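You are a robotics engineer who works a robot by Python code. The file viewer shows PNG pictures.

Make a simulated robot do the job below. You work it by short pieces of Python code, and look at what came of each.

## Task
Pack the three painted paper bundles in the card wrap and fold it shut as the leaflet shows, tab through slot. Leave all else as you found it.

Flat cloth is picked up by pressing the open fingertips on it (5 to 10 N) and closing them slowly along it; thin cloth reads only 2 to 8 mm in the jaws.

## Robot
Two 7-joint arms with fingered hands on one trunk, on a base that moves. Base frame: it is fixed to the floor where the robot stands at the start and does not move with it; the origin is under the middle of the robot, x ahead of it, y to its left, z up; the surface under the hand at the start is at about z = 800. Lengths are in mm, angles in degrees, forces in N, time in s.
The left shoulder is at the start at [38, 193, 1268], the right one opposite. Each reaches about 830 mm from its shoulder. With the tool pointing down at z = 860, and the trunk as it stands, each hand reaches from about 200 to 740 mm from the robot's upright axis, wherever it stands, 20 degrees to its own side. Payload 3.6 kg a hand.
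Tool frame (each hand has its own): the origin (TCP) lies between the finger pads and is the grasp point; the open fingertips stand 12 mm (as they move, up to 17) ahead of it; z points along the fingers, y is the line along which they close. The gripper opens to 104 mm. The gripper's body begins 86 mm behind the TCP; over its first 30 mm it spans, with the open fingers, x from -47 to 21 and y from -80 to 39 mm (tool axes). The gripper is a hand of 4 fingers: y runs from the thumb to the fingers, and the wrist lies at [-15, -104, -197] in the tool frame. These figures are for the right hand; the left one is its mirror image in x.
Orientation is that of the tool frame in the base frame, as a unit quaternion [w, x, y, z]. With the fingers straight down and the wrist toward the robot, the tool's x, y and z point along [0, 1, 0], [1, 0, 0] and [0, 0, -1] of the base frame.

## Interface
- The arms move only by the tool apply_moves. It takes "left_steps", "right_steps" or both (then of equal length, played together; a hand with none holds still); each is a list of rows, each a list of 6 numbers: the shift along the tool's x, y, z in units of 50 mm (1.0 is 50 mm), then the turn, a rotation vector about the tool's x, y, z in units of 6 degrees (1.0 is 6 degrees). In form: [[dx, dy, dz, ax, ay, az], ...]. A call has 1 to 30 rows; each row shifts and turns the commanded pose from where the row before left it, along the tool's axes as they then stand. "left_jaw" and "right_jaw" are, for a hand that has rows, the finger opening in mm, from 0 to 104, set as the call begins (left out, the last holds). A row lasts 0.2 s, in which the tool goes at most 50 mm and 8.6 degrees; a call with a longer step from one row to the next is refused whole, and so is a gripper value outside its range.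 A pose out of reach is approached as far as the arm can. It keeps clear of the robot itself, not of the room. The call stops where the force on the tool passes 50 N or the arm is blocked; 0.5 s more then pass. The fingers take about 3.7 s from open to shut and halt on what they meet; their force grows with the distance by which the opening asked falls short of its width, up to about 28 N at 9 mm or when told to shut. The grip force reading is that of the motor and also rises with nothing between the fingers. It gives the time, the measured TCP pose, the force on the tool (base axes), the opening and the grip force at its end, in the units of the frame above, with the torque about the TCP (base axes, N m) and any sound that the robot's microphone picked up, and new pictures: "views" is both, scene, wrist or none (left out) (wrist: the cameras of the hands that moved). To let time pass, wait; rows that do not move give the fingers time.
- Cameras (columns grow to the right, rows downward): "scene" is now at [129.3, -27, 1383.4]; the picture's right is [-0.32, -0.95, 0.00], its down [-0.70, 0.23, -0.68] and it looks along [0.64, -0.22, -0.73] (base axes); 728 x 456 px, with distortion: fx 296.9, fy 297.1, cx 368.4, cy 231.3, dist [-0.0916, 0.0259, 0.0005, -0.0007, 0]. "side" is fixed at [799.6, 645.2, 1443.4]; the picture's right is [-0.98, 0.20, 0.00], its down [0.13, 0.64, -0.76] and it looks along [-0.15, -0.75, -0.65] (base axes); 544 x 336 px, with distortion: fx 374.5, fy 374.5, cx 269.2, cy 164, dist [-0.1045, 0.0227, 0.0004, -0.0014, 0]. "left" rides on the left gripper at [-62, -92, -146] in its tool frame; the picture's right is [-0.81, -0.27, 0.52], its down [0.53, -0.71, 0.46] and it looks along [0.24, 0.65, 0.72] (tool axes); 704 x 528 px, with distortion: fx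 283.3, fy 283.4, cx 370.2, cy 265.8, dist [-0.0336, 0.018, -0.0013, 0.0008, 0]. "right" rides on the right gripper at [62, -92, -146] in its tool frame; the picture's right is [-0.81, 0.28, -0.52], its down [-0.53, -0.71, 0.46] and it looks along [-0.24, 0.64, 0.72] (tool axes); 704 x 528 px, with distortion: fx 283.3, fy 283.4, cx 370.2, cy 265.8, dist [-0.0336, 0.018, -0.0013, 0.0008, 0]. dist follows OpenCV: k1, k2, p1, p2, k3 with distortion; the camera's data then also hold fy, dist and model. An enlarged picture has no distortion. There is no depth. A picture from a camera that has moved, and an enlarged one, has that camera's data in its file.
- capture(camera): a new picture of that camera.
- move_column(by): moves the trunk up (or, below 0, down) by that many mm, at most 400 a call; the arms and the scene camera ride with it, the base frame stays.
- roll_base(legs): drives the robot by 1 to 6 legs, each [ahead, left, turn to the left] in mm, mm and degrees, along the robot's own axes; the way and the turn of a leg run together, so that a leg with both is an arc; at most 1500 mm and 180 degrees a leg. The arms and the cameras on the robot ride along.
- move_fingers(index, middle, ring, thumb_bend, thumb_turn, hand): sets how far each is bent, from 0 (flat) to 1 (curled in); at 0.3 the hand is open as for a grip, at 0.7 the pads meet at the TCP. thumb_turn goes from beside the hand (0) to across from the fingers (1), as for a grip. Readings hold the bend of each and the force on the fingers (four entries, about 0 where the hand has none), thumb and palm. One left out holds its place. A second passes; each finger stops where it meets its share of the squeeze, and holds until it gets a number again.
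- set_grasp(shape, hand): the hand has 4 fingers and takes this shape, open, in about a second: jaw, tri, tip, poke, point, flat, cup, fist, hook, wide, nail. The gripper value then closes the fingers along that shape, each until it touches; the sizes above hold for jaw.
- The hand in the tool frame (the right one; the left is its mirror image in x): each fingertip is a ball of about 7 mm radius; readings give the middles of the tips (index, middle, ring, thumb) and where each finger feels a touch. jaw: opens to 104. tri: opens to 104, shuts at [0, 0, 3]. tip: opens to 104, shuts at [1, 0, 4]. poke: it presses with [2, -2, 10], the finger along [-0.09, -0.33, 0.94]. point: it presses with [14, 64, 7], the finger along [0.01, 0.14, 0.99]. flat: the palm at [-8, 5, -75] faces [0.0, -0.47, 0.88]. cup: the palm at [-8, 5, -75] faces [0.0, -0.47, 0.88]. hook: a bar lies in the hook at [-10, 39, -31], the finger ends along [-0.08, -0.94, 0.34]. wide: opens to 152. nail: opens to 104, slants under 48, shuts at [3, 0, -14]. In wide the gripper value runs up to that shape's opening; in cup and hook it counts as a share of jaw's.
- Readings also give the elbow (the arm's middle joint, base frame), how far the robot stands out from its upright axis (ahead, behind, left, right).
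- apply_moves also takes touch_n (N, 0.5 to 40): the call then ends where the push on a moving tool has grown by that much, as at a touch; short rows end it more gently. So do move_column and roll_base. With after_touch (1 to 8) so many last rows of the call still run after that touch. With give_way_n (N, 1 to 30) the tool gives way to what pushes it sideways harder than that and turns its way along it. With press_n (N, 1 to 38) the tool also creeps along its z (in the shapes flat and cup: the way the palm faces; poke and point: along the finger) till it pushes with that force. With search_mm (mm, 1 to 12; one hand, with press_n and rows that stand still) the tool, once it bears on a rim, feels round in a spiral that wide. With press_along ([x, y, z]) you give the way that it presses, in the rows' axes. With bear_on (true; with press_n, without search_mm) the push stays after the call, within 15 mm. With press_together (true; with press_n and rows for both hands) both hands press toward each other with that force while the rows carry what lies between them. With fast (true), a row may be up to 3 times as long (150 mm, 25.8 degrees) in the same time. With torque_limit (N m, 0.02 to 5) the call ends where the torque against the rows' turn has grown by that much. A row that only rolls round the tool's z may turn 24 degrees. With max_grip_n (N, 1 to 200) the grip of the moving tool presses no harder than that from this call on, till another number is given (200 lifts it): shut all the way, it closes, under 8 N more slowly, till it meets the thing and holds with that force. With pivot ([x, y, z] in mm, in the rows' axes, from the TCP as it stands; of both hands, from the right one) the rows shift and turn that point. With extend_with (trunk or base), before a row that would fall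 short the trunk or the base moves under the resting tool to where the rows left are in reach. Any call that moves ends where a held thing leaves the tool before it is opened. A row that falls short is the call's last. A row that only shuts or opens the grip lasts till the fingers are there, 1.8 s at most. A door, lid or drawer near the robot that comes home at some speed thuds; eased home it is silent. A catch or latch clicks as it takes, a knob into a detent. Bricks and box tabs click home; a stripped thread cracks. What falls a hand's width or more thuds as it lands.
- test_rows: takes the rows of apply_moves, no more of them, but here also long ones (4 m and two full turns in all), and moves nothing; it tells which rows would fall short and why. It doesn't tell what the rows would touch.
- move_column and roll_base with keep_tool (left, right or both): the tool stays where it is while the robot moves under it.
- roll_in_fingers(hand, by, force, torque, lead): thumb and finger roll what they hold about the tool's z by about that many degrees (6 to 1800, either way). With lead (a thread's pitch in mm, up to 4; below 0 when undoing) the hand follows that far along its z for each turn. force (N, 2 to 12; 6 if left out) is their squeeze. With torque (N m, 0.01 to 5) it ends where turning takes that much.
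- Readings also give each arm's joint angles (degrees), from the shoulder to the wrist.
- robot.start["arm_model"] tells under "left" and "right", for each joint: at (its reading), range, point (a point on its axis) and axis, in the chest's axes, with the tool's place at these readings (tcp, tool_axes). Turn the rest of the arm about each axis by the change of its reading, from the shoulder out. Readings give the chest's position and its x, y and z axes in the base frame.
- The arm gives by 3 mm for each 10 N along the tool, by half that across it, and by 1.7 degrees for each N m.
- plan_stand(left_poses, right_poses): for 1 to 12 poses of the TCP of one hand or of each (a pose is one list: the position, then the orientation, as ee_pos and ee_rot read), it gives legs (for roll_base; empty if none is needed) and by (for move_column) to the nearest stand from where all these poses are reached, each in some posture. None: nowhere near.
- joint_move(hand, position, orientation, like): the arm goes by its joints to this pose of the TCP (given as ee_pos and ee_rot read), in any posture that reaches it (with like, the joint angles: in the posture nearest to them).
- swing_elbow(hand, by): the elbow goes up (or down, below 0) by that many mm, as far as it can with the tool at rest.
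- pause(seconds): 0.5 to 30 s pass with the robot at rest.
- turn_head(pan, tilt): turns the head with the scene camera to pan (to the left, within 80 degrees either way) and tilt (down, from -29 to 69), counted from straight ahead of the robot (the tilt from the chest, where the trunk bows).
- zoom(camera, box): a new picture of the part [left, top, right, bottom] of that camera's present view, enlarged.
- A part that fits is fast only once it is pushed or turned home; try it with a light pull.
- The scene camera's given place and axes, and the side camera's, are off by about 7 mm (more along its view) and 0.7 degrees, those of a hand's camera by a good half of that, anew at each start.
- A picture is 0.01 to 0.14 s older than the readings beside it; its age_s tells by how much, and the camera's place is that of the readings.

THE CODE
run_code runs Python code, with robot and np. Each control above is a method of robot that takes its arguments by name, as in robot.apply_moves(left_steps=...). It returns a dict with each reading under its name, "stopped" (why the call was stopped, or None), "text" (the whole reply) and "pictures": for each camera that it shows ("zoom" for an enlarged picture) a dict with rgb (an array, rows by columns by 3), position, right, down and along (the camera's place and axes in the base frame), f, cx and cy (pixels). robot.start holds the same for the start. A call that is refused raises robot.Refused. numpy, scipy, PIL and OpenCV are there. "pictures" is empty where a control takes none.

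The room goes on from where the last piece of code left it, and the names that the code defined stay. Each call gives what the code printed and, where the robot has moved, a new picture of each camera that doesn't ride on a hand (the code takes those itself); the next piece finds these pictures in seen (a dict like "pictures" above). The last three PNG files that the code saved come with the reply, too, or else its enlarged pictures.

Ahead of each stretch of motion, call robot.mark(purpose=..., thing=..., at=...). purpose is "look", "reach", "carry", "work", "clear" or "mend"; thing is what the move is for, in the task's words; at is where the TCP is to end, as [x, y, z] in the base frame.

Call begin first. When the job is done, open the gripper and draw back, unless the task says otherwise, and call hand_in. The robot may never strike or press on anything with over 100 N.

Request:
begin()

```text
The code runs in /workdir/runs/start0.
time_s: 0.0
left_ee_pos: [474.7, 329.1, 984.0]
left_ee_rot: [-0.001, 0.707, 0.707, 0.0]
left_contact_force: [-0.1, 0.3, 0.2]
left_ft_torque: [0.0, -0.03, -0.02]
left_grip_width: 103.6
left_grasp_force: 0.2
left_shape: jaw
left_bend: [0.3, 0.3, 0.3, 0.3, 0.97]
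left_finger forces: [0.0, 0.1, 0.0, 0.0, 0.1, 0.1]
left_fingertips: [[-6.0, 57.7, 3.0], [11.2, 59.1, 4.3], [27.6, 60.8, -0.8], [-0.1, -58.7, 1.7]]
left_joint angles: [31.7, 28.8, 9.6, 114.0, 30.2, -93.4, 3.6]
left_elbow: [133.9, 347.2, 1013.6]
right_ee_pos: [333.1, -123.5, 922.4]
right_ee_rot: [0.0, 0.708, 0.706, -0.001]
right_contact_force: [0.4, -1.2, 0.1]
right_ft_torque: [0.02, -0.02, 0.02]
right_grip_width: 103.6
right_grasp_force: 0.0
right_shape: jaw
right_bend: [0.3, 0.3, 0.3, 0.3, 0.97]
right_finger forces: [0.0, 0.1, 0.0, 0.0, 0.1, 0.0]
right_fingertips: [[6.2, 58.1, 3.1], [-11.0, 58.9, 4.0], [-27.3, 59.1, -0.2], [0.0, -58.8, 2.0]]
right_joint angles: [7.2, 11.6, -19.7, 142.7, -6.6, -95.3, 21.2]
right_elbow: [13.6, -247.1, 959.6]
trunk travel left (down, up): [-492.0, 45.0]
robot x, y, heading: [0.5, -0.2, 0.3]
stands out: [552.0, 260.0, 414.0, 309.0]
chest position: [18.6, 0.9, 1274.9]
chest axes: [[0.9571, 0.0, -0.2898], [0.0, 1.0, 0.0], [0.2898, 0.0, 0.9571]]
head pan, tilt: [-18.4, 47.2]
at 0 s; pictures: scene, side
```

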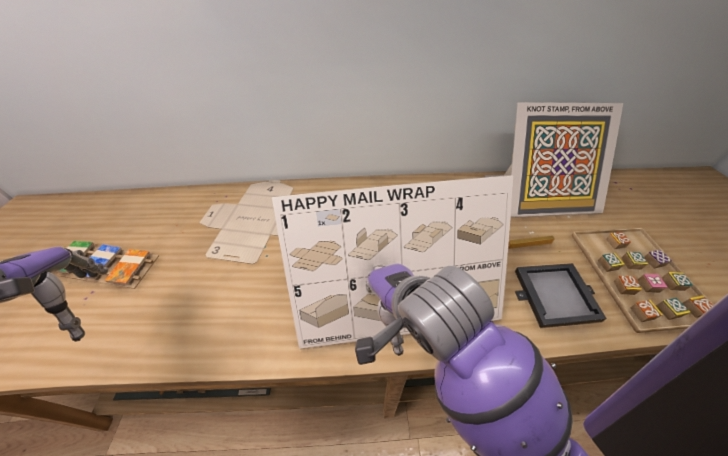

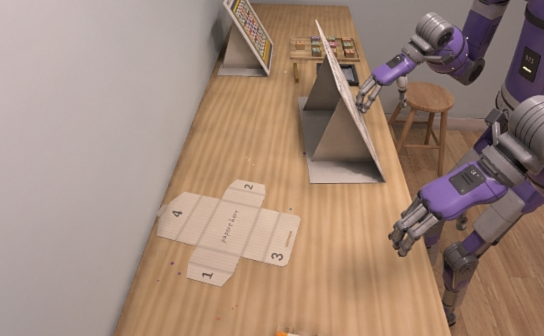

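```python
from PIL import Image
import cv2, json
def save(p,name):
    Image.fromarray(np.asarray(p['rgb']).astype(np.uint8)).save(name)
r=robot.zoom(camera='scene',box=[265,170,525,355]); save(r['pictures']['zoom'],'z1.png'); print(r['text'])
r=robot.zoom(camera='side',box=[145,165,315,295]); save(r['pictures']['zoom'],'z2.png')
r=robot.zoom(camera='scene',box=[40,160,310,310]); save(r['pictures']['zoom'],'z3.png')
print(robot.start.keys())
print(robot.start['arm_model'])
```

```text
2.37 times; it has an f, cx and cy of its own
dict_keys(['stopped', 'text', 'time_s', 'left_ee_pos', 'left_ee_rot', 'left_contact_force', 'left_ft_torque', 'left_grip_width', 'left_grasp_force', 'left_shape', 'left_bend', 'left_finger forces', 'left_fingertips', 'left_joint angles', 'left_elbow', 'right_ee_pos', 'right_ee_rot', 'right_contact_force', 'right_ft_torque', 'right_grip_width', 'right_grasp_force', 'right_shape', 'right_bend', 'right_finger forces', 'right_fingertips', 'right_joint angles', 'right_elbow', 'trunk travel left (down, up)', 'robot x, y, heading', 'stands out', 'chest position', 'chest axes', 'head pan, tilt', 'pictures', 'arm_model'])
{'left': {'at': [31.7, 28.76, 9.63, 113.97, 30.24, -93.41, 3.56], 'range': [[-66.0, 170.0], [-23.0, 147.0], [-147.0, 147.0], [2.0, 144.0], [-164.0, 164.0], [-115.0, 115.0], [-172.0, 172.0]], 'point': [[20.0, 124.6, 0.0], [20.0, 192.6, 0.0], [63.1, 237.6, -69.8], [187.0, 347.0, -215.6], [258.5, 355.9, -151.2], [364.4, 343.8, 13.1], [408.8, 343.8, -19.4]], 'axis': [[0.0, -1.0, 0.0], [0.8508, 0.0, 0.5255], [-0.4607, -0.4811, 0.7458], [0.3915, -0.8643, -0.3157], [-0.5407, 0.0615, -0.839], [-0.0367, -0.9981, -0.0495], [-0.8068, 0.0004, 0.5908]], 'slides': [False, False, False, False, False, False, False], 'tcp': [521.3, 328.7, -145.6], 'tool_axes':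 [[0.0001, 1.0, -0.0005], [0.9574, 0.0001, 0.2888], [0.2888, -0.0005, -0.9574]]}, 'right': {'at': [7.21, 11.61, -19.72, 142.73, -6.64, -95.32, 21.22], 'range': [[-66.0, 170.0], [-23.0, 147.0], [-147.0, 147.0], [2.0, 144.0], [-164.0, 164.0], [-115.0, 115.0], [-172.0, 172.0]], 'point': [[20.0, -124.6, 0.0], [20.0, -192.6, 0.0], [31.5, -211.4, -91.0], [85.8, -245.8, -301.7], [153.5, -208.4, -243.6], [246.0, -137.9, -86.1], [290.4, -137.9, -118.6]], 'axis': [[0.0, -1.0, 0.0], [-0.9921, 0.0, -0.1255], [0.123, -0.2012, -0.9718], [0.311, -0.9221, 0.2303], [0.4728, 0.3603, 0.8041], [0.2136, -0.9322, 0.2921], [0.8074, 0.0001, -0.59]], 'slides': [False, False, False, False, False, False, False], 'tcp': [403.2, -122.8, -244.6], 'tool_axes': [[-0.0001, 1.0, 0.0001], [0.9571, 0.0, 0.2898], [0.2898, 0.0001, -0.9571]]}}
at 0 s; pictures: z1.png, z2.png, z3.png
```

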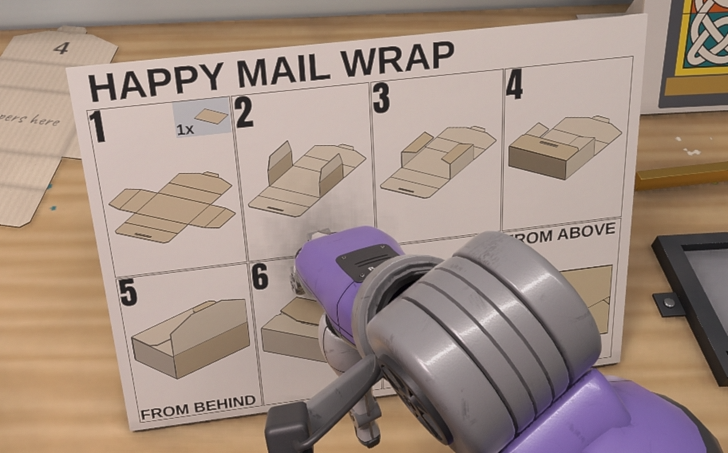

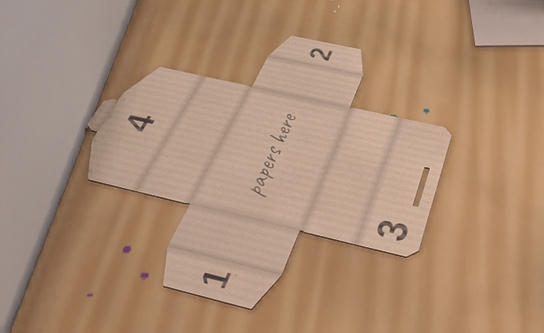

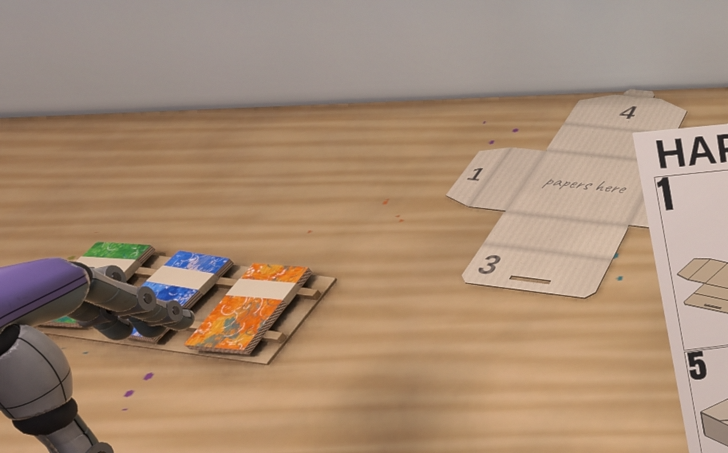

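```python
r=robot.capture(camera='right'); pr=r['pictures']['right']; save(pr,'z1.png')
r=robot.capture(camera='left'); pl=r['pictures']['left']; save(pl,'z2.png')
r=robot.zoom(camera='scene',box=[275,195,400,285]); save(r['pictures']['zoom'],'z3.png')
print({k:v for k,v in pl.items() if k!='rgb'})
print({k:v for k,v in r['pictures']['zoom'].items() if k!='rgb'})
for c in robot.start['pictures']: print({k:v for k,v in robot.start['pictures'][c].items() if k!='rgb'})
```

```text
{'position': array([ 381.9,  267.8, 1129.8]), 'right': array([-0.2757, -0.8114, -0.5154]), 'down': array([-0.7141,  0.5318, -0.4552]), 'along': array([ 0.6434,  0.2426, -0.726 ]), 'f': 283.3, 'cx': 370.2, 'cy': 265.8, 'fy': 283.4, 'dist': array([-0.0336,  0.018 , -0.0013,  0.0008,  0.    ]), 'model': 'radial', 'age_s': 0.049}
{'position': array([ 129.3,  -27. , 1383.4]), 'right': array([-0.3165, -0.9486,  0.    ]), 'down': array([-0.6959,  0.2322, -0.6796]), 'along': array([ 0.6446, -0.2151, -0.7336]), 'f': 1481.3, 'cx': 520.3, 'cy': 182.8, 'age_s': 0.026}
{'position': array([ 129.3,  -27. , 1383.4]), 'right': array([-0.3165, -0.9486,  0.    ]), 'down': array([-0.6959,  0.2322, -0.6796]), 'along': array([ 0.6446, -0.2151, -0.7336]), 'f': 296.9, 'cx': 368.4, 'cy': 231.3, 'fy': 297.1, 'dist': array([-0.0916,  0.0259,  0.0005, -0.0007,  0.    ]), 'model': 'radial', 'age_s': 0.026}
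{'position': array([ 241.2,  -60. , 1069.3]), 'right': array([ 0.274 , -0.8099,  0.5185]), 'down': array([-0.714 , -0.5326, -0.4546]), 'along': array([ 0.6443, -0.2457, -0.7242]), 'f': 283.3, 'cx': 370.2, 'cy': 265.8, 'fy': 283.4, 'dist': array([-0.0336,  0.018 , -0.0013,  0.0008,  0.    ]), 'model': 'radial', 'age_s': 0.047}
{'position': array([ 381.9,  267.8, 1129.8]), 'right': array([-0.2757, -0.8114, -0.5154]), 'down': array([-0.7141,  0.5318, -0.4552]), 'along': array([ 0.6434,  0.2426, -0.726 ]), 'f': 283.3, 'cx': 370.2, 'cy': 265.8, 'fy': 283.4, 'dist': array([-0.0336,  0.018 , -0.0013,  0.0008,  0.    ]), 'model': 'radial', 'age_s': 0.049}
{'position': array([ 799.6,  645.2, 1443.4]), 'right': array([-0.9799,  0.1993,  0.    ]), 'down': array([ 0.1293,  0.6357, -0.761 ]), 'along': array([-0.1517, -0.7458, -0.6487]), 'f': 374.5, 'cx': 269.2, 'cy': 164.0, 'fy': 374.5, 'dist': array([-0.1045,  0.0227,  0.0004, -0.0014,  0.    ]), 'model': 'radial', 'age_s': 0.032}
at 0 s; pictures: z1.png, z2.png, z3.png
```

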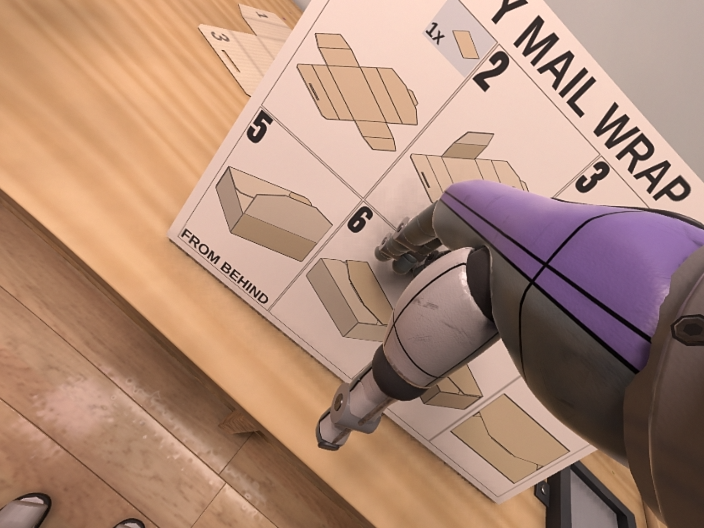

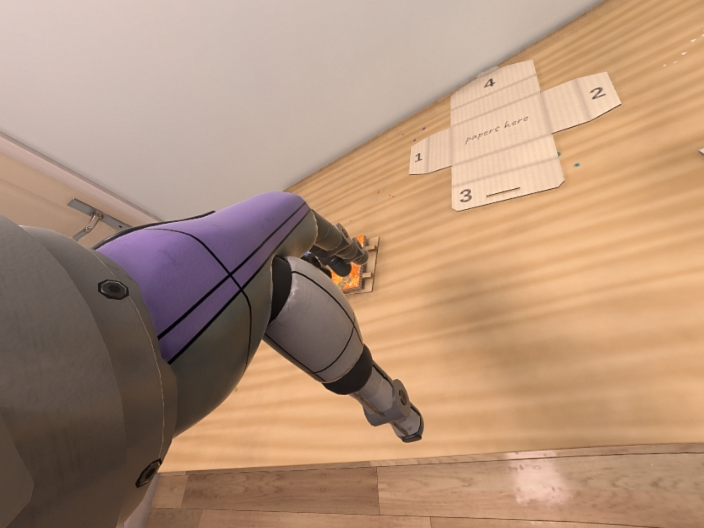

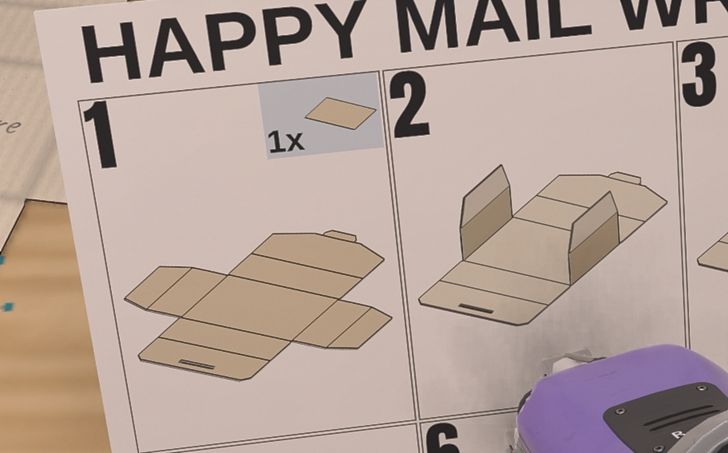

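```python
r=robot.zoom(camera='right',box=[190,140,410,350]); save(r['pictures']['zoom'],'z1.png')
r=robot.zoom(camera='right',box=[400,350,600,500]); save(r['pictures']['zoom'],'z2.png')
r=robot.zoom(camera='scene',box=[395,195,515,270]); save(r['pictures']['zoom'],'z3.png')
```

```text
at 0 s; pictures: z1.png, z2.png, z3.png
```

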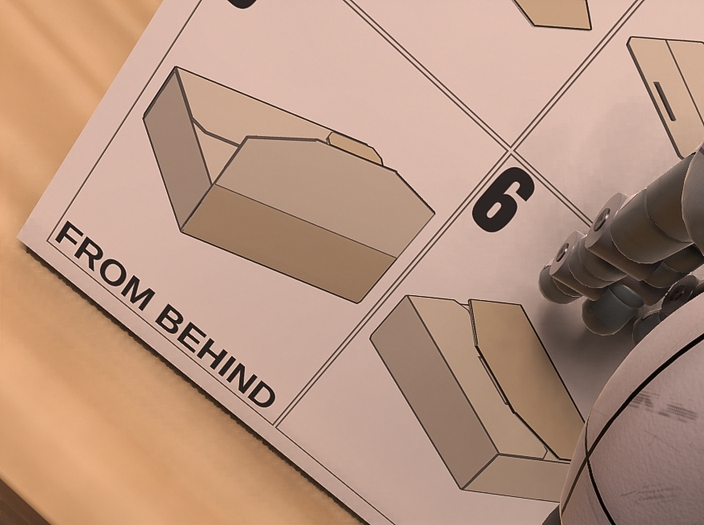

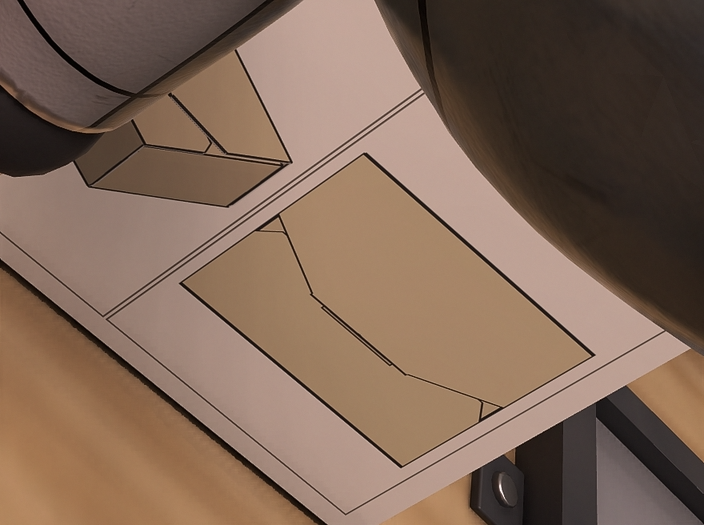

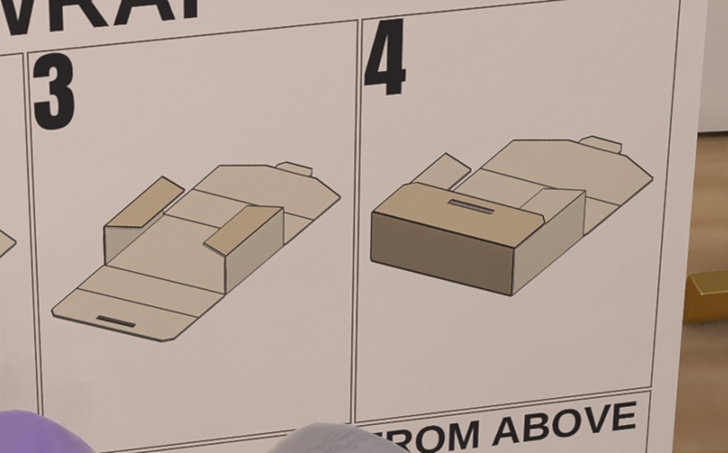

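```python
from scipy.spatial.transform import Rotation as Rot
def ray(p,u,v):
    f=p['f']; fy=p.get('fy',f)
    if 'dist' in p and p['dist'] is not None:
        K=np.array([[f,0,p['cx']],[0,fy,p['cy']],[0,0,1.]])
        q=cv2.undistortPoints(np.array([[[u,v]]],float),K,np.array(p['dist'],float))[0,0]
    else: q=[(u-p['cx'])/f,(v-p['cy'])/fy]
    d=np.array(p['right'])*q[0]+np.array(p['down'])*q[1]+np.array(p['along'])
    return np.array(p['position'],float),d/np.linalg.norm(d)
def onz(p,u,v,z=800):
    o,d=ray(p,u,v); return o+d*(z-o[2])/d[2]
def proj(p,P):
    P=np.asarray(P,float); D=P-np.array(p['position'])
    zc=D@np.array(p['along']); x=D@np.array(p['right'])/zc; y=D@np.array(p['down'])/zc
    if 'dist' in p and p['dist'] is not None:
        k1,k2,p1,p2,k3=p['dist']; r2=x*x+y*y; s=1+k1*r2+k2*r2**2+k3*r2**3
        x,y=x*s+2*p1*x*y+p2*(r2+2*x*x), y*s+p1*(r2+2*y*y)+2*p2*x*y
    return np.stack([p['f']*x+p['cx'],p.get('fy',p['f'])*y+p['cy']],-1)
def tri(*obs):
    A=np.zeros((3,3));b=np.zeros(3);rs=[]
    for p,u,v in obs:
        o,d=ray(p,u,v);M=np.eye(3)-np.outer(d,d);A+=M;b+=M@o;rs.append((o,M))
    X=np.linalg.solve(A,b)
    return X,[float(np.linalg.norm(M@(X-o))) for o,M in rs]
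def ortho(p,xr,yr,z=800,s=3,grid=20):
    # up = +x, left = +y
    xs=np.arange(xr[1],xr[0],-1/s); ys=np.arange(yr[1],yr[0],-1/s)
    Y,X=np.meshgrid(ys,xs); P=np.stack([X,Y,np.full_like(X,z)],-1)
    uv=proj(p,P).astype(np.float32)
    im=cv2.remap(np.asarray(p['rgb']).astype(np.uint8),uv[...,0],uv[...,1],cv2.INTER_CUBIC)
    if grid:
        for x in range(int(np.ceil(xr[0]/grid)*grid),int(xr[1]),grid):
            r_=int(round((xr[1]-x)*s)); cv2.line(im,(0,r_),(10,r_),(0,0,255),1); cv2.putText(im,str(x),(12,r_+4),0,0.38,(0,0,255),1)
            for y in range(int(np.ceil(yr[0]/grid)*grid),int(yr[1]),grid):
                c=int(round((yr[1]-y)*s)); cv2.circle(im,(c,r_),1,(0,0,255),-1)
        for y in range(int(np.ceil(yr[0]/grid)*grid),int(yr[1]),grid):
            c=int(round((yr[1]-y)*s)); cv2.line(im,(c,0),(c,10),(0,0,255),1); cv2.putText(im,str(y),(c-12,22),0,0.38,(0,0,255),1)
    return im
def sv(im,name): Image.fromarray(im).save(name)
def Z(cam,box,name=None):
    p=robot.zoom(camera=cam,box=[int(b) for b in box])['pictures']['zoom']
    if name: save(p,name)
    return p
zs=Z('side',[145,165,315,295]); zl=Z('left',[400,50,630,222]); zc=Z('scene',[190,170,310,275])
save(zs,'z1.png');save(zl,'z2.png');save(zc,'z3.png')
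for p in (zs,zl,zc): print(p['rgb'].shape)
print(onz(zs,270,160),onz(zl,290,240),onz(zc,380,200))
```

```text
(333, 544, 3)
(525, 704, 3)
(453, 728, 3)
[781.41330535 103.5489568  800.        ] [773.29231025  97.69358984 800.        ] [803.67850686  97.48060494 800.        ]
at 0 s; pictures: z1.png, z2.png, z3.png
```

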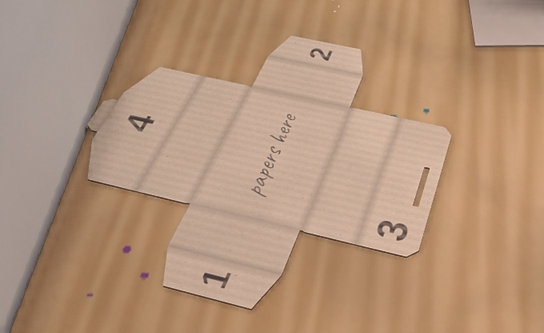

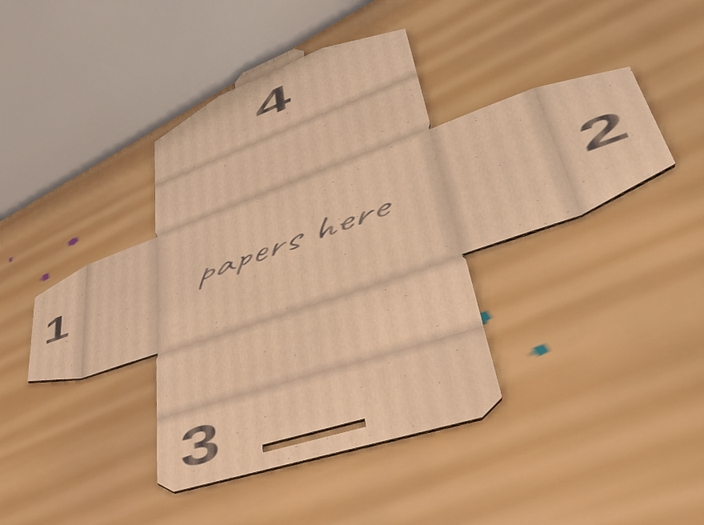

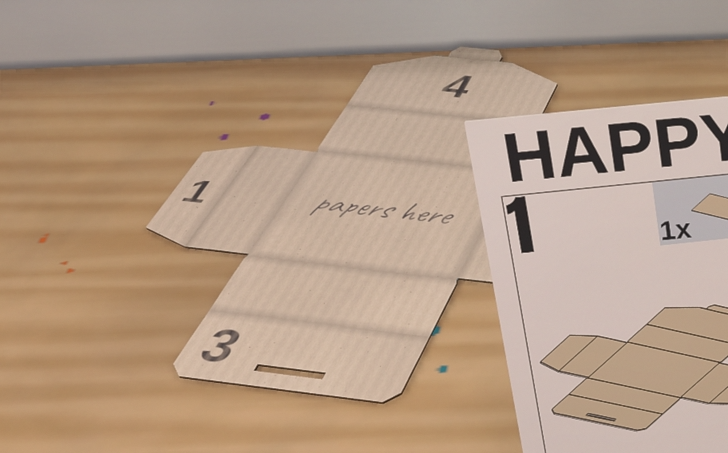

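```python
np.set_printoptions(precision=1,suppress=True,linewidth=160)
print(tri((zs,301,231),(zl,158,354),(zc,248,254)))
print(tri((zs,351,108),(zl,464,254),(zc,458,279)))
print(tri((zs,190,204),(zl,156,236),(zc,320,151)))
print(tri((zs,426,111),(zl,540,350),(zc,442,369)))
print(tri((zs,126.5,249),(zl,73,241),(zc,264,117)))
sv(ortho(zs,(600,980),(-90,290),802,2.5),'z1.png')
sv(ortho(zl,(600,980),(-90,290),802,2.5),'z2.png')
sv(ortho(zc,(600,980),(-90,290),802,2.5),'z3.png')
```

```text
(array([767.1, 181.8, 800.7]), [2.185628811007808, 5.853263136278102, 7.786986831764247])
(array([701.8,  56.1, 801.1]), [1.9842491253394845, 6.111625523389718, 7.887896007132598])
(array([855.4, 135.8, 800.4]), [2.828136481473089, 5.538285671280691, 8.045676667844514])
(array([633.7,  72.6, 799.6]), [1.4807839783501762, 6.2960245756849975, 7.60813404411504])
(array([907. , 171.4, 800. ]), [1.566646026280632, 5.999960278322435, 7.231967966787968])
at 0 s; pictures: z1.png, z2.png, z3.png
```

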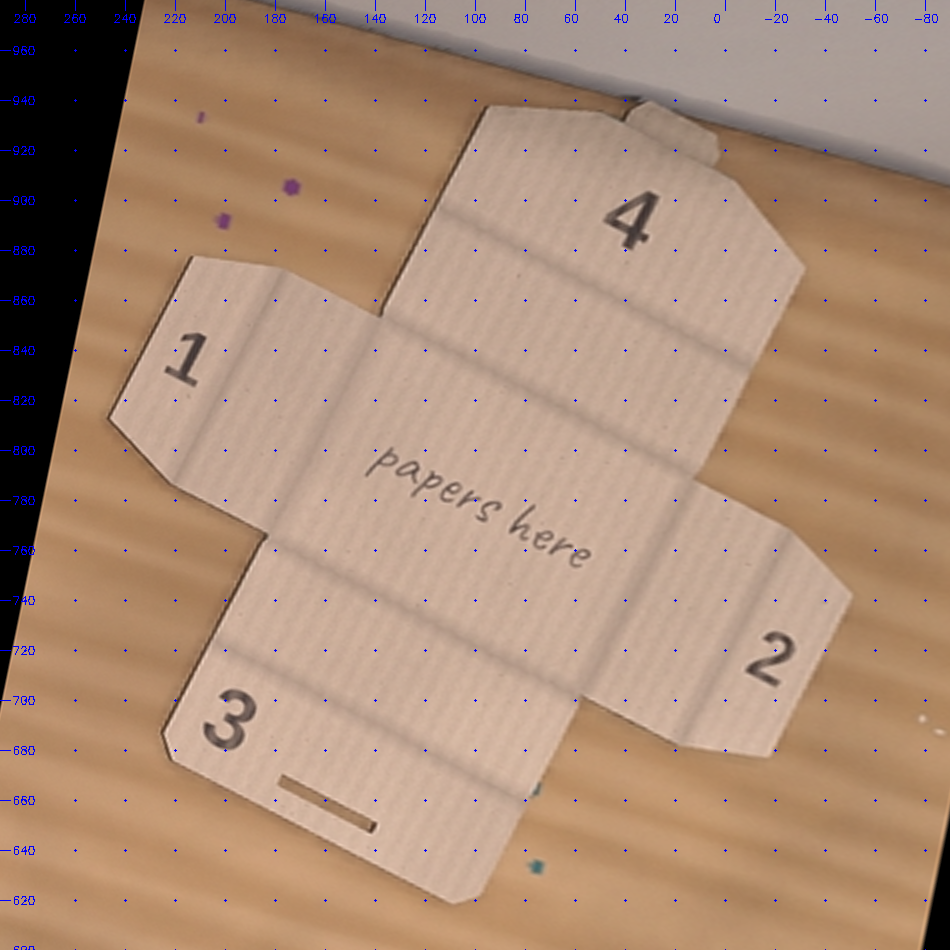

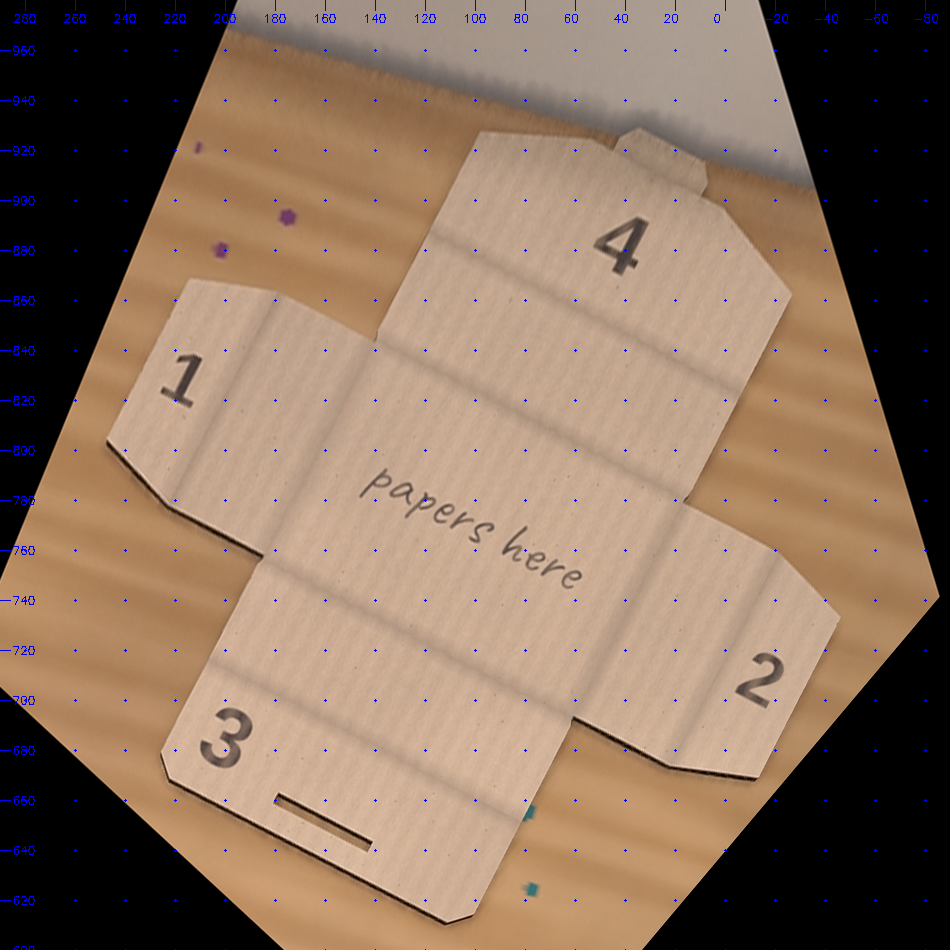

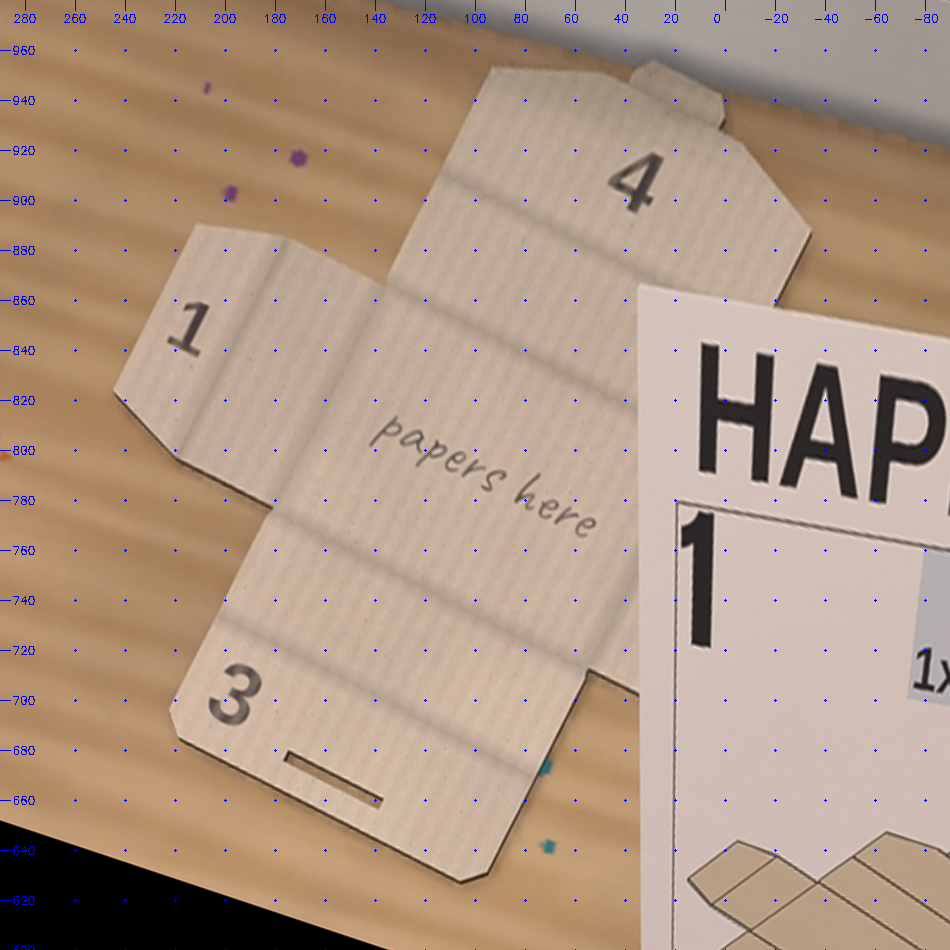

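```python
ps=robot.capture(camera='scene')['pictures']['scene']; pd=robot.capture(camera='side')['pictures']['side']
sv(ortho(ps,(150,1200),(-700,1000),800,0.7,100),'z1.png')
zb=Z('scene',[50,225,170,300],'z2.png')
sv(ortho(pd,(150,1200),(-700,1000),800,0.7,100),'z3.png')
print('leaflet corners')
print(tri((ps,272,197),(pd,333,78)))
print(tri((ps,299,348),(pd,385,181)))
print(tri((ps,513,176),(pd,316,20)))
print(onz(pd,310,183),onz(pd,299,97),onz(ps,502,319))
```

```text
leaflet corners
(array([ 528.7,    0. , 1079.1]), [10.148182816274982, 10.148182816274936])
(array([380.2,  34. , 807.4]), [2.6792608423571296, 2.679260842357193])
(array([ 447.5, -403.7, 1068.1]), [4.3283272910506625, 4.328327291050742])
[563.6  -2.3 800. ] [ 481.3 -415.6  800. ] [ 307.9 -389.2  800. ]
at 0 s; pictures: z1.png, z2.png, z3.png
```

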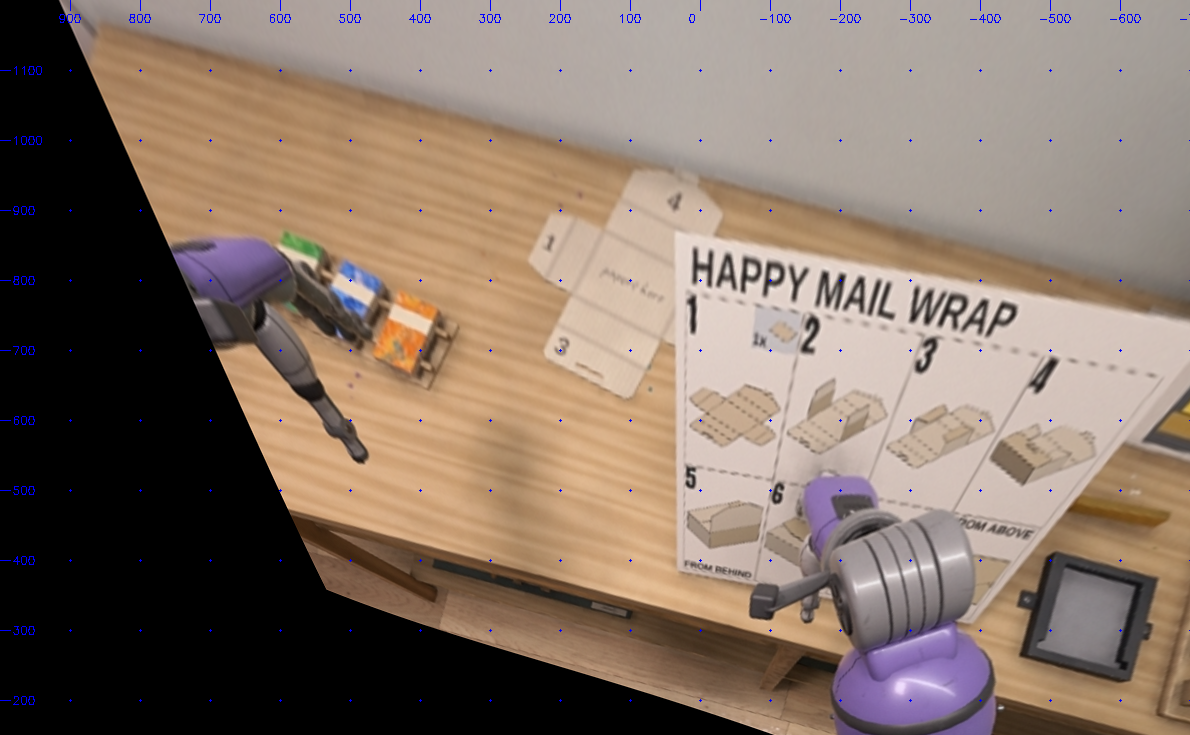

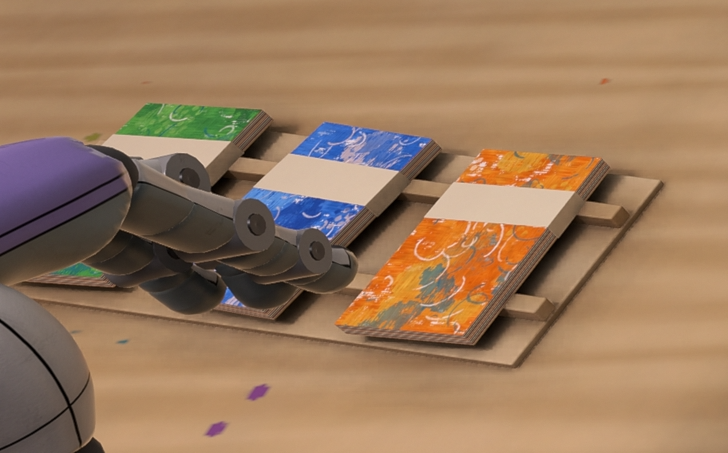

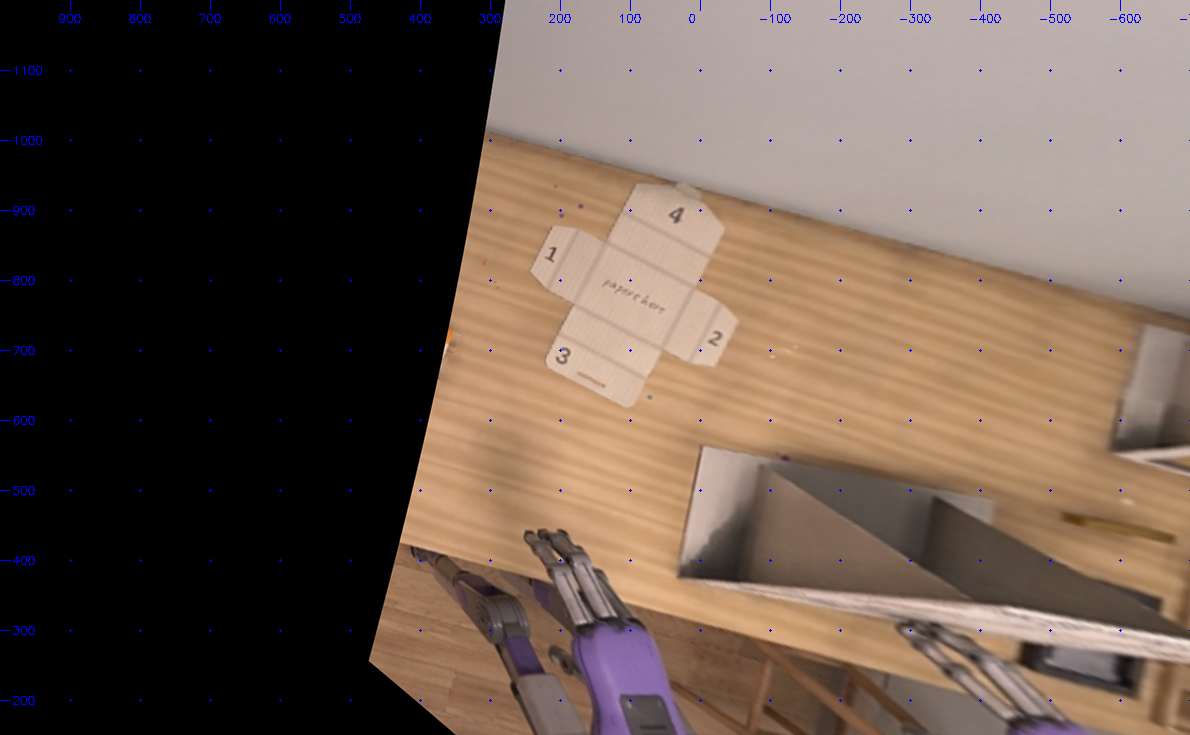

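```python
a=Z('left',[448,140,568,228],'z1.png'); b=Z('left',[440,40,558,128],'z2.png'); c=Z('side',[148,185,238,241],'z3.png')
```

```text
at 0 s; pictures: z1.png, z2.png, z3.png
```

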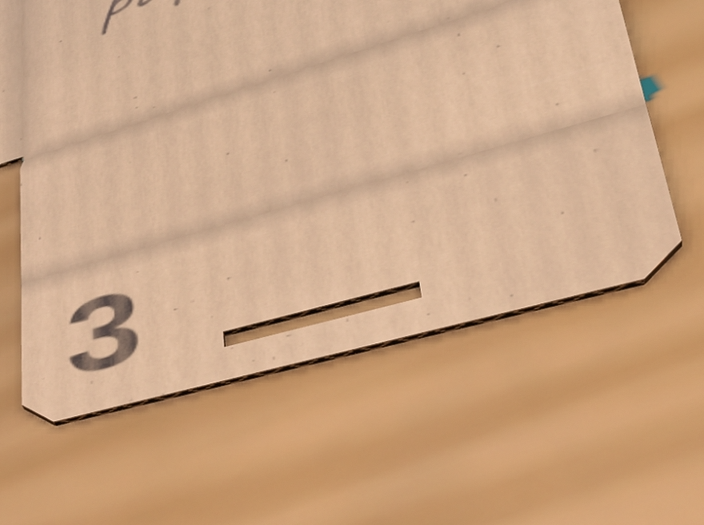

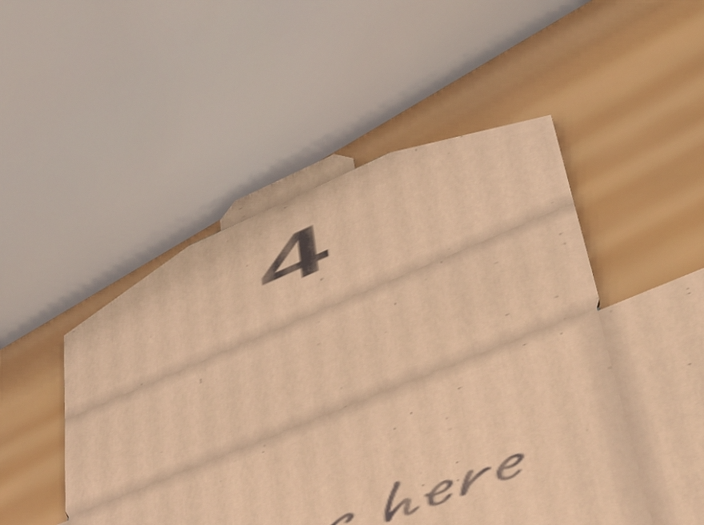

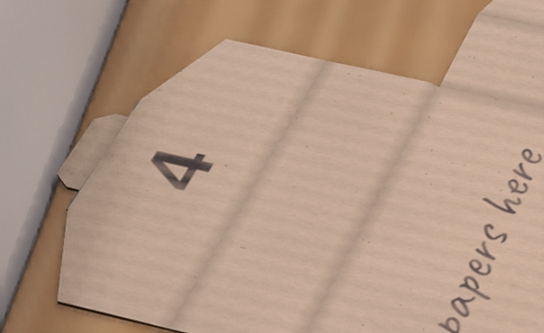

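```python
d=Z('left',[520,55,638,143],'z1.png'); e=Z('side',[378,208,468,264],'z2.png'); f_=Z('left',[340,370,458,458],'z3.png')
```

```text
at 0 s; pictures: z1.png, z2.png, z3.png
```

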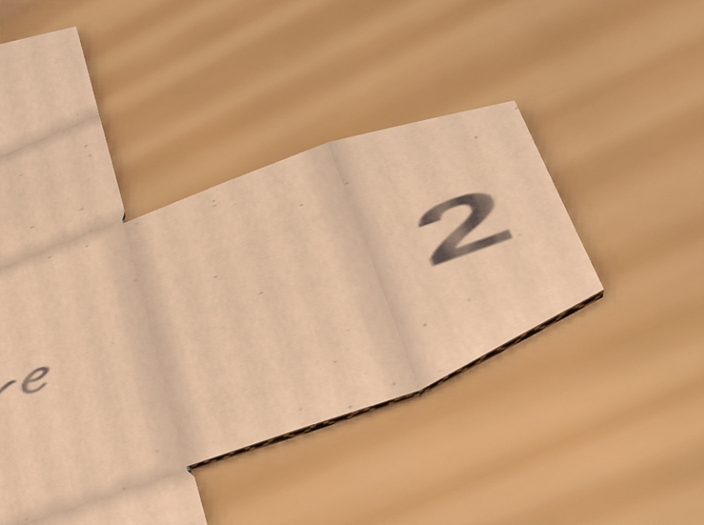

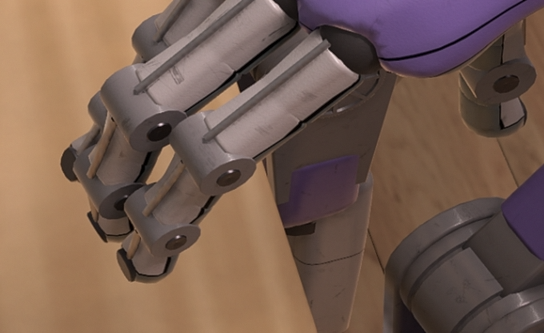

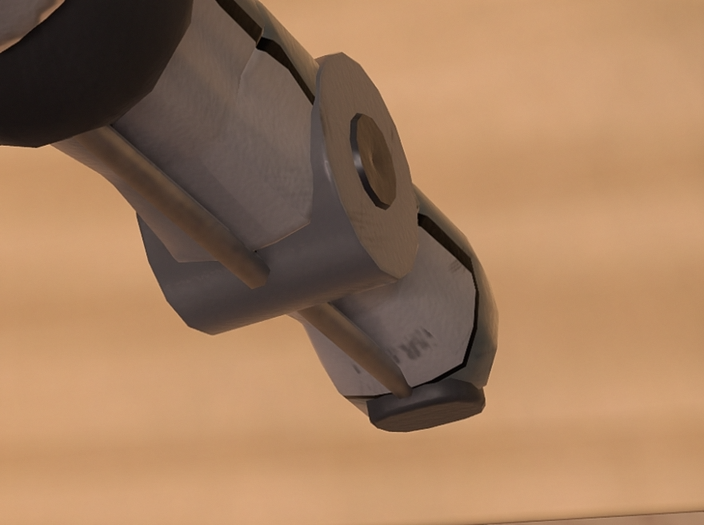

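```python
print('legs',onz(ps,108,428,0),onz(ps,388,416,0),'dark',onz(ps,115,397,0),onz(ps,270,392,0))
print('wheels',onz(pr,45,497,30),onz(pr,135,520,30))
print('stool',onz(pd,428,97,450),onz(pd,428,97,600))
print('edge', onz(pl,704,442),onz(pl,400,459),onz(pl,170,470),onz(pr,0,187),onz(pr,380,525),onz(pd,452,330),onz(pd,392,140))
Z('side',[380,150,544,336],'z1.png'); Z('scene',[0,330,300,456],'z2.png'); Z('right',[0,380,260,528],'z3.png')
```

```text
legs [635.9 937.1   0. ] [ 336.8 -181.7    0. ] dark [757.  936.3   0. ] [581.  270.9   0. ]
wheels [84.8 93.1 30. ] [ 85.  -92.1  30. ]
stool [-373.3 -868.1  450. ] [-196.2 -639.6  600. ]
edge [355.7 190.  800. ] [418.  425.6 800. ] [533.5 850.9 800. ] [342.7 143.2 800. ] [ 238.3 -243.5  800. ] [418.4 421.4 800. ] [ 278.1 -128.8  800. ]
at 0 s; pictures: z1.png, z2.png, z3.png
```

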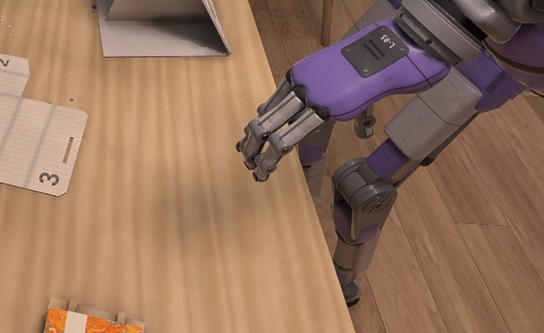

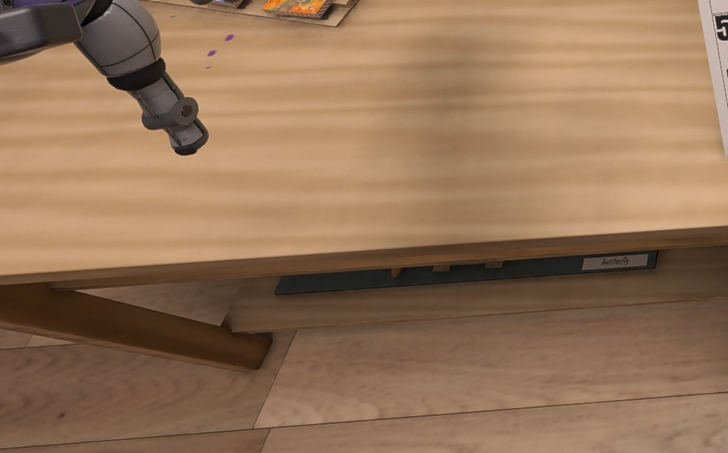

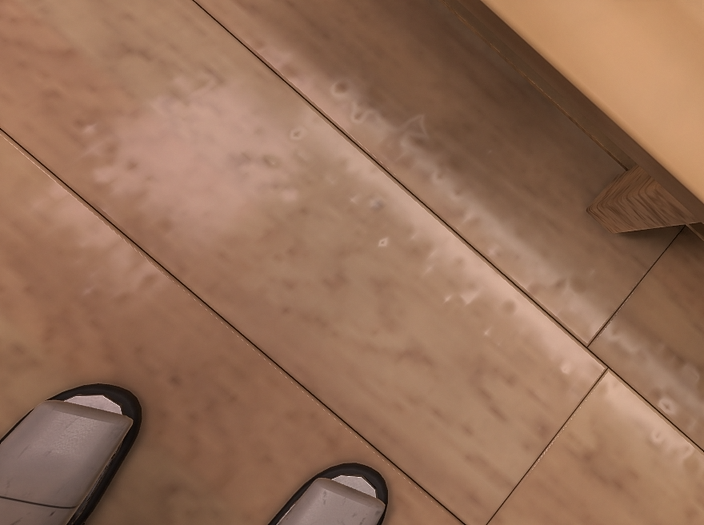

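```python
th=np.radians(-15.1); N=np.array([np.cos(th),np.sin(th),0]); T=np.array([-np.sin(th),np.cos(th),0]); UP=np.array([0,0,1.])
RT=np.stack([N,T,UP],1)
def B(n,t,z): return n*N+t*T+z*UP
def tb(P): return np.asarray(P,float)@RT
def Rq(q): return Rot.from_quat([q[1],q[2],q[3],q[0]]).as_matrix()
def qR(R):
    q=Rot.from_matrix(R).as_quat(); return [float(q[3]),float(q[0]),float(q[1]),float(q[2])]
def Rz(a): return Rot.from_euler('z',a,degrees=True).as_matrix()
def Rx(a): return Rot.from_euler('x',a,degrees=True).as_matrix()
def Ry(a): return Rot.from_euler('y',a,degrees=True).as_matrix()
R0=np.array([[0,1,0],[1,0,0],[0,0,-1.]]).T
def ori(yaw=0,pitch=0,roll=0):
    # yaw relative to the table normal; pitch>0: tool z leans toward tool +y (forward); roll>0: tool z leans toward tool +x (left)
    return RT@Rz(yaw)@R0@Rx(-pitch)@Ry(roll)
print(tri((pr,168,238),(ps,299,348),(pd,385,181)))
print(tri((pr,362,199),(ps,348.5,279)), onz(pr,168,238,803),onz(pr,497,503,803))
A=onz(pr,168,238,803);Bq=onz(pr,497,503,803);C=np.array([518,0,1075.])
nl=np.cross(Bq-A,C-A);nl/=np.linalg.norm(nl); 
if nl[0]>0: nl=-nl
ex=(Bq-A)/np.linalg.norm(Bq-A)
s0=robot.start
tipsR=np.array(s0['right_ee_pos'])+np.array(s0['right_fingertips'])@Rq(s0['right_ee_rot']).T
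def sim(legs):
    p=np.zeros(3);h=0
    for a,l,tn in legs:
        for i in range(10):
            p=p+Rz(h+tn/20)@np.array([a,l,0])/10;h+=tn/10
            q=p+tipsR[:3]@Rz(h).T
            print(tb(p)[:2],round(h,1),'dist',((q-A)@nl).min().round(1),'along',((q-A)@ex).max().round(0))
print(((tipsR-A)@nl))
sim([[-5,270,-15.1],[100,172,0]])
```

```text
(array([376.9,  35.3, 806.1]), [7.148893060906075, 6.333089677489638, 0.9800394939289663])
(array([435.6, -86.7, 916.9]), [3.3755477593524343, 3.375547759352418]) [371.6  39.3 803. ] [ 289.8 -384.6  803. ]
[ 13.7   9.8   9.  113.7]
[-7.2 26. ] -1.5 dist 15.4 along 167.0
[-13.7  52.2] -3.0 dist 21.5 along 152.0
[-19.5  78.6] -4.5 dist 26.8 along 136.0
[-24.5 105.1] -6.0 dist 31.8 along 119.0
[-28.9 131.8] -7.5 dist 36.3 along 103.0
[-32.6 158.5] -9.1 dist 40.5 along 87.0
[-35.6 185.4] -10.6 dist 44.4 along 70.0
[-37.9 212.3] -12.1 dist 47.8 along 53.0
[-39.5 239.2] -13.6 dist 50.8 along 37.0
[-40.3 266.2] -15.1 dist 53.5 along 20.0
[-30.3 283.4] -15.1 dist 43.7 along 3.0
[-20.3 300.6] -15.1 dist 33.9 along -13.0
[-10.3 317.8] -15.1 dist 24.1 along -30.0
[ -0.3 335. ] -15.1 dist 14.2 along -46.0
[  9.7 352.2] -15.1 dist 4.4 along -62.0
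[ 19.7 369.4] -15.1 dist -5.4 along -79.0
[ 29.7 386.6] -15.1 dist -15.2 along -95.0
[ 39.7 403.8] -15.1 dist -25.0 along -112.0
[ 49.7 421. ] -15.1 dist -34.8 along -128.0
[ 59.7 438.2] -15.1 dist -44.6 along -145.0
at 0 s; pictures: none, as the robot has not moved
```

```python
robot.mark(purpose='reach',thing='card wrap',at=[float(x) for x in B(535,765,984)])
S=robot.roll_base(legs=[[-20,340,-15.1],[122,100,0]])
print(S['text'])
```

```text
time_s: 5.0
left_ee_pos: [715.2, 588.1, 984.4]
left_ee_rot: [0.0, 0.798, 0.603, -0.001]
left_contact_force: [0.3, 0.2, 0.2]
left_ft_torque: [0.0, 0.0, 0.02]
left_grip_width: 103.6
left_grasp_force: 0.1
left_shape: jaw
left_bend: [0.3, 0.3, 0.3, 0.3, 0.97]
left_finger forces: [0.0, 0.1, 0.0, 0.1, 0.0, 0.1]
left_fingertips: [[-6.0, 57.7, 3.0], [11.2, 59.1, 4.3], [27.6, 60.8, -0.8], [-0.1, -58.7, 1.7]]
left_joint angles: [31.7, 28.8, 9.6, 114.0, 30.2, -93.4, 3.6]
left_elbow: [391.8, 696.3, 1012.4]
right_ee_pos: [455.7, 190.7, 923.2]
right_ee_rot: [0.0, 0.797, 0.604, -0.001]
right_contact_force: [-0.3, -0.4, -0.3]
right_ft_torque: [-0.03, 0.0, -0.03]
right_grip_width: 103.6
right_grasp_force: 0.0
right_shape: jaw
right_bend: [0.3, 0.3, 0.3, 0.3, 0.97]
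right_finger forces: [0.0, 0.0, 0.1, 0.0, 0.0, 0.0]
right_fingertips: [[6.2, 58.1, 3.1], [-11.0, 58.9, 4.0], [-27.3, 59.1, -0.2], [0.0, -58.8, 2.0]]
right_joint angles: [7.2, 11.6, -19.7, 142.7, -6.6, -95.3, 21.2]
right_elbow: [111.8, 159.0, 958.0]
trunk travel left (down, up): [-492.0, 45.0]
robot x, y, heading: [165.8, 400.0, -15.6]
stands out: [552.0, 260.0, 414.0, 309.0]
chest position: [186.9, 394.8, 1273.9]
chest axes: [[0.9213, -0.2588, -0.2903], [0.2703, 0.9628, -0.0004], [0.2796, -0.0781, 0.9569]]
head pan, tilt: [-18.4, 47.2]
at 5 s; pictures: scene, side
```

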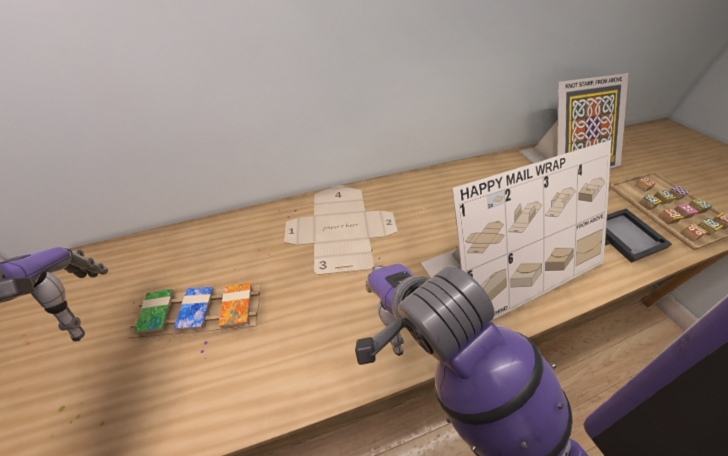

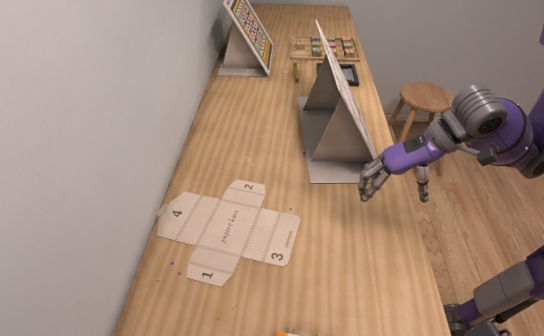

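```python
lf=Z('scene',[470,215,610,320],'z1.png')
zb2=Z('scene',[120,262,270,356],'z2.png')
pl2=robot.capture(camera='left')['pictures']['left']; pr2=robot.capture(camera='right')['pictures']['right']
sv(np.hstack([pl2['rgb'],pr2['rgb']]).astype(np.uint8),'z3.png')
ps2=seen['scene']
```

```text
at 5 s; pictures: z1.png, z2.png, z3.png
```

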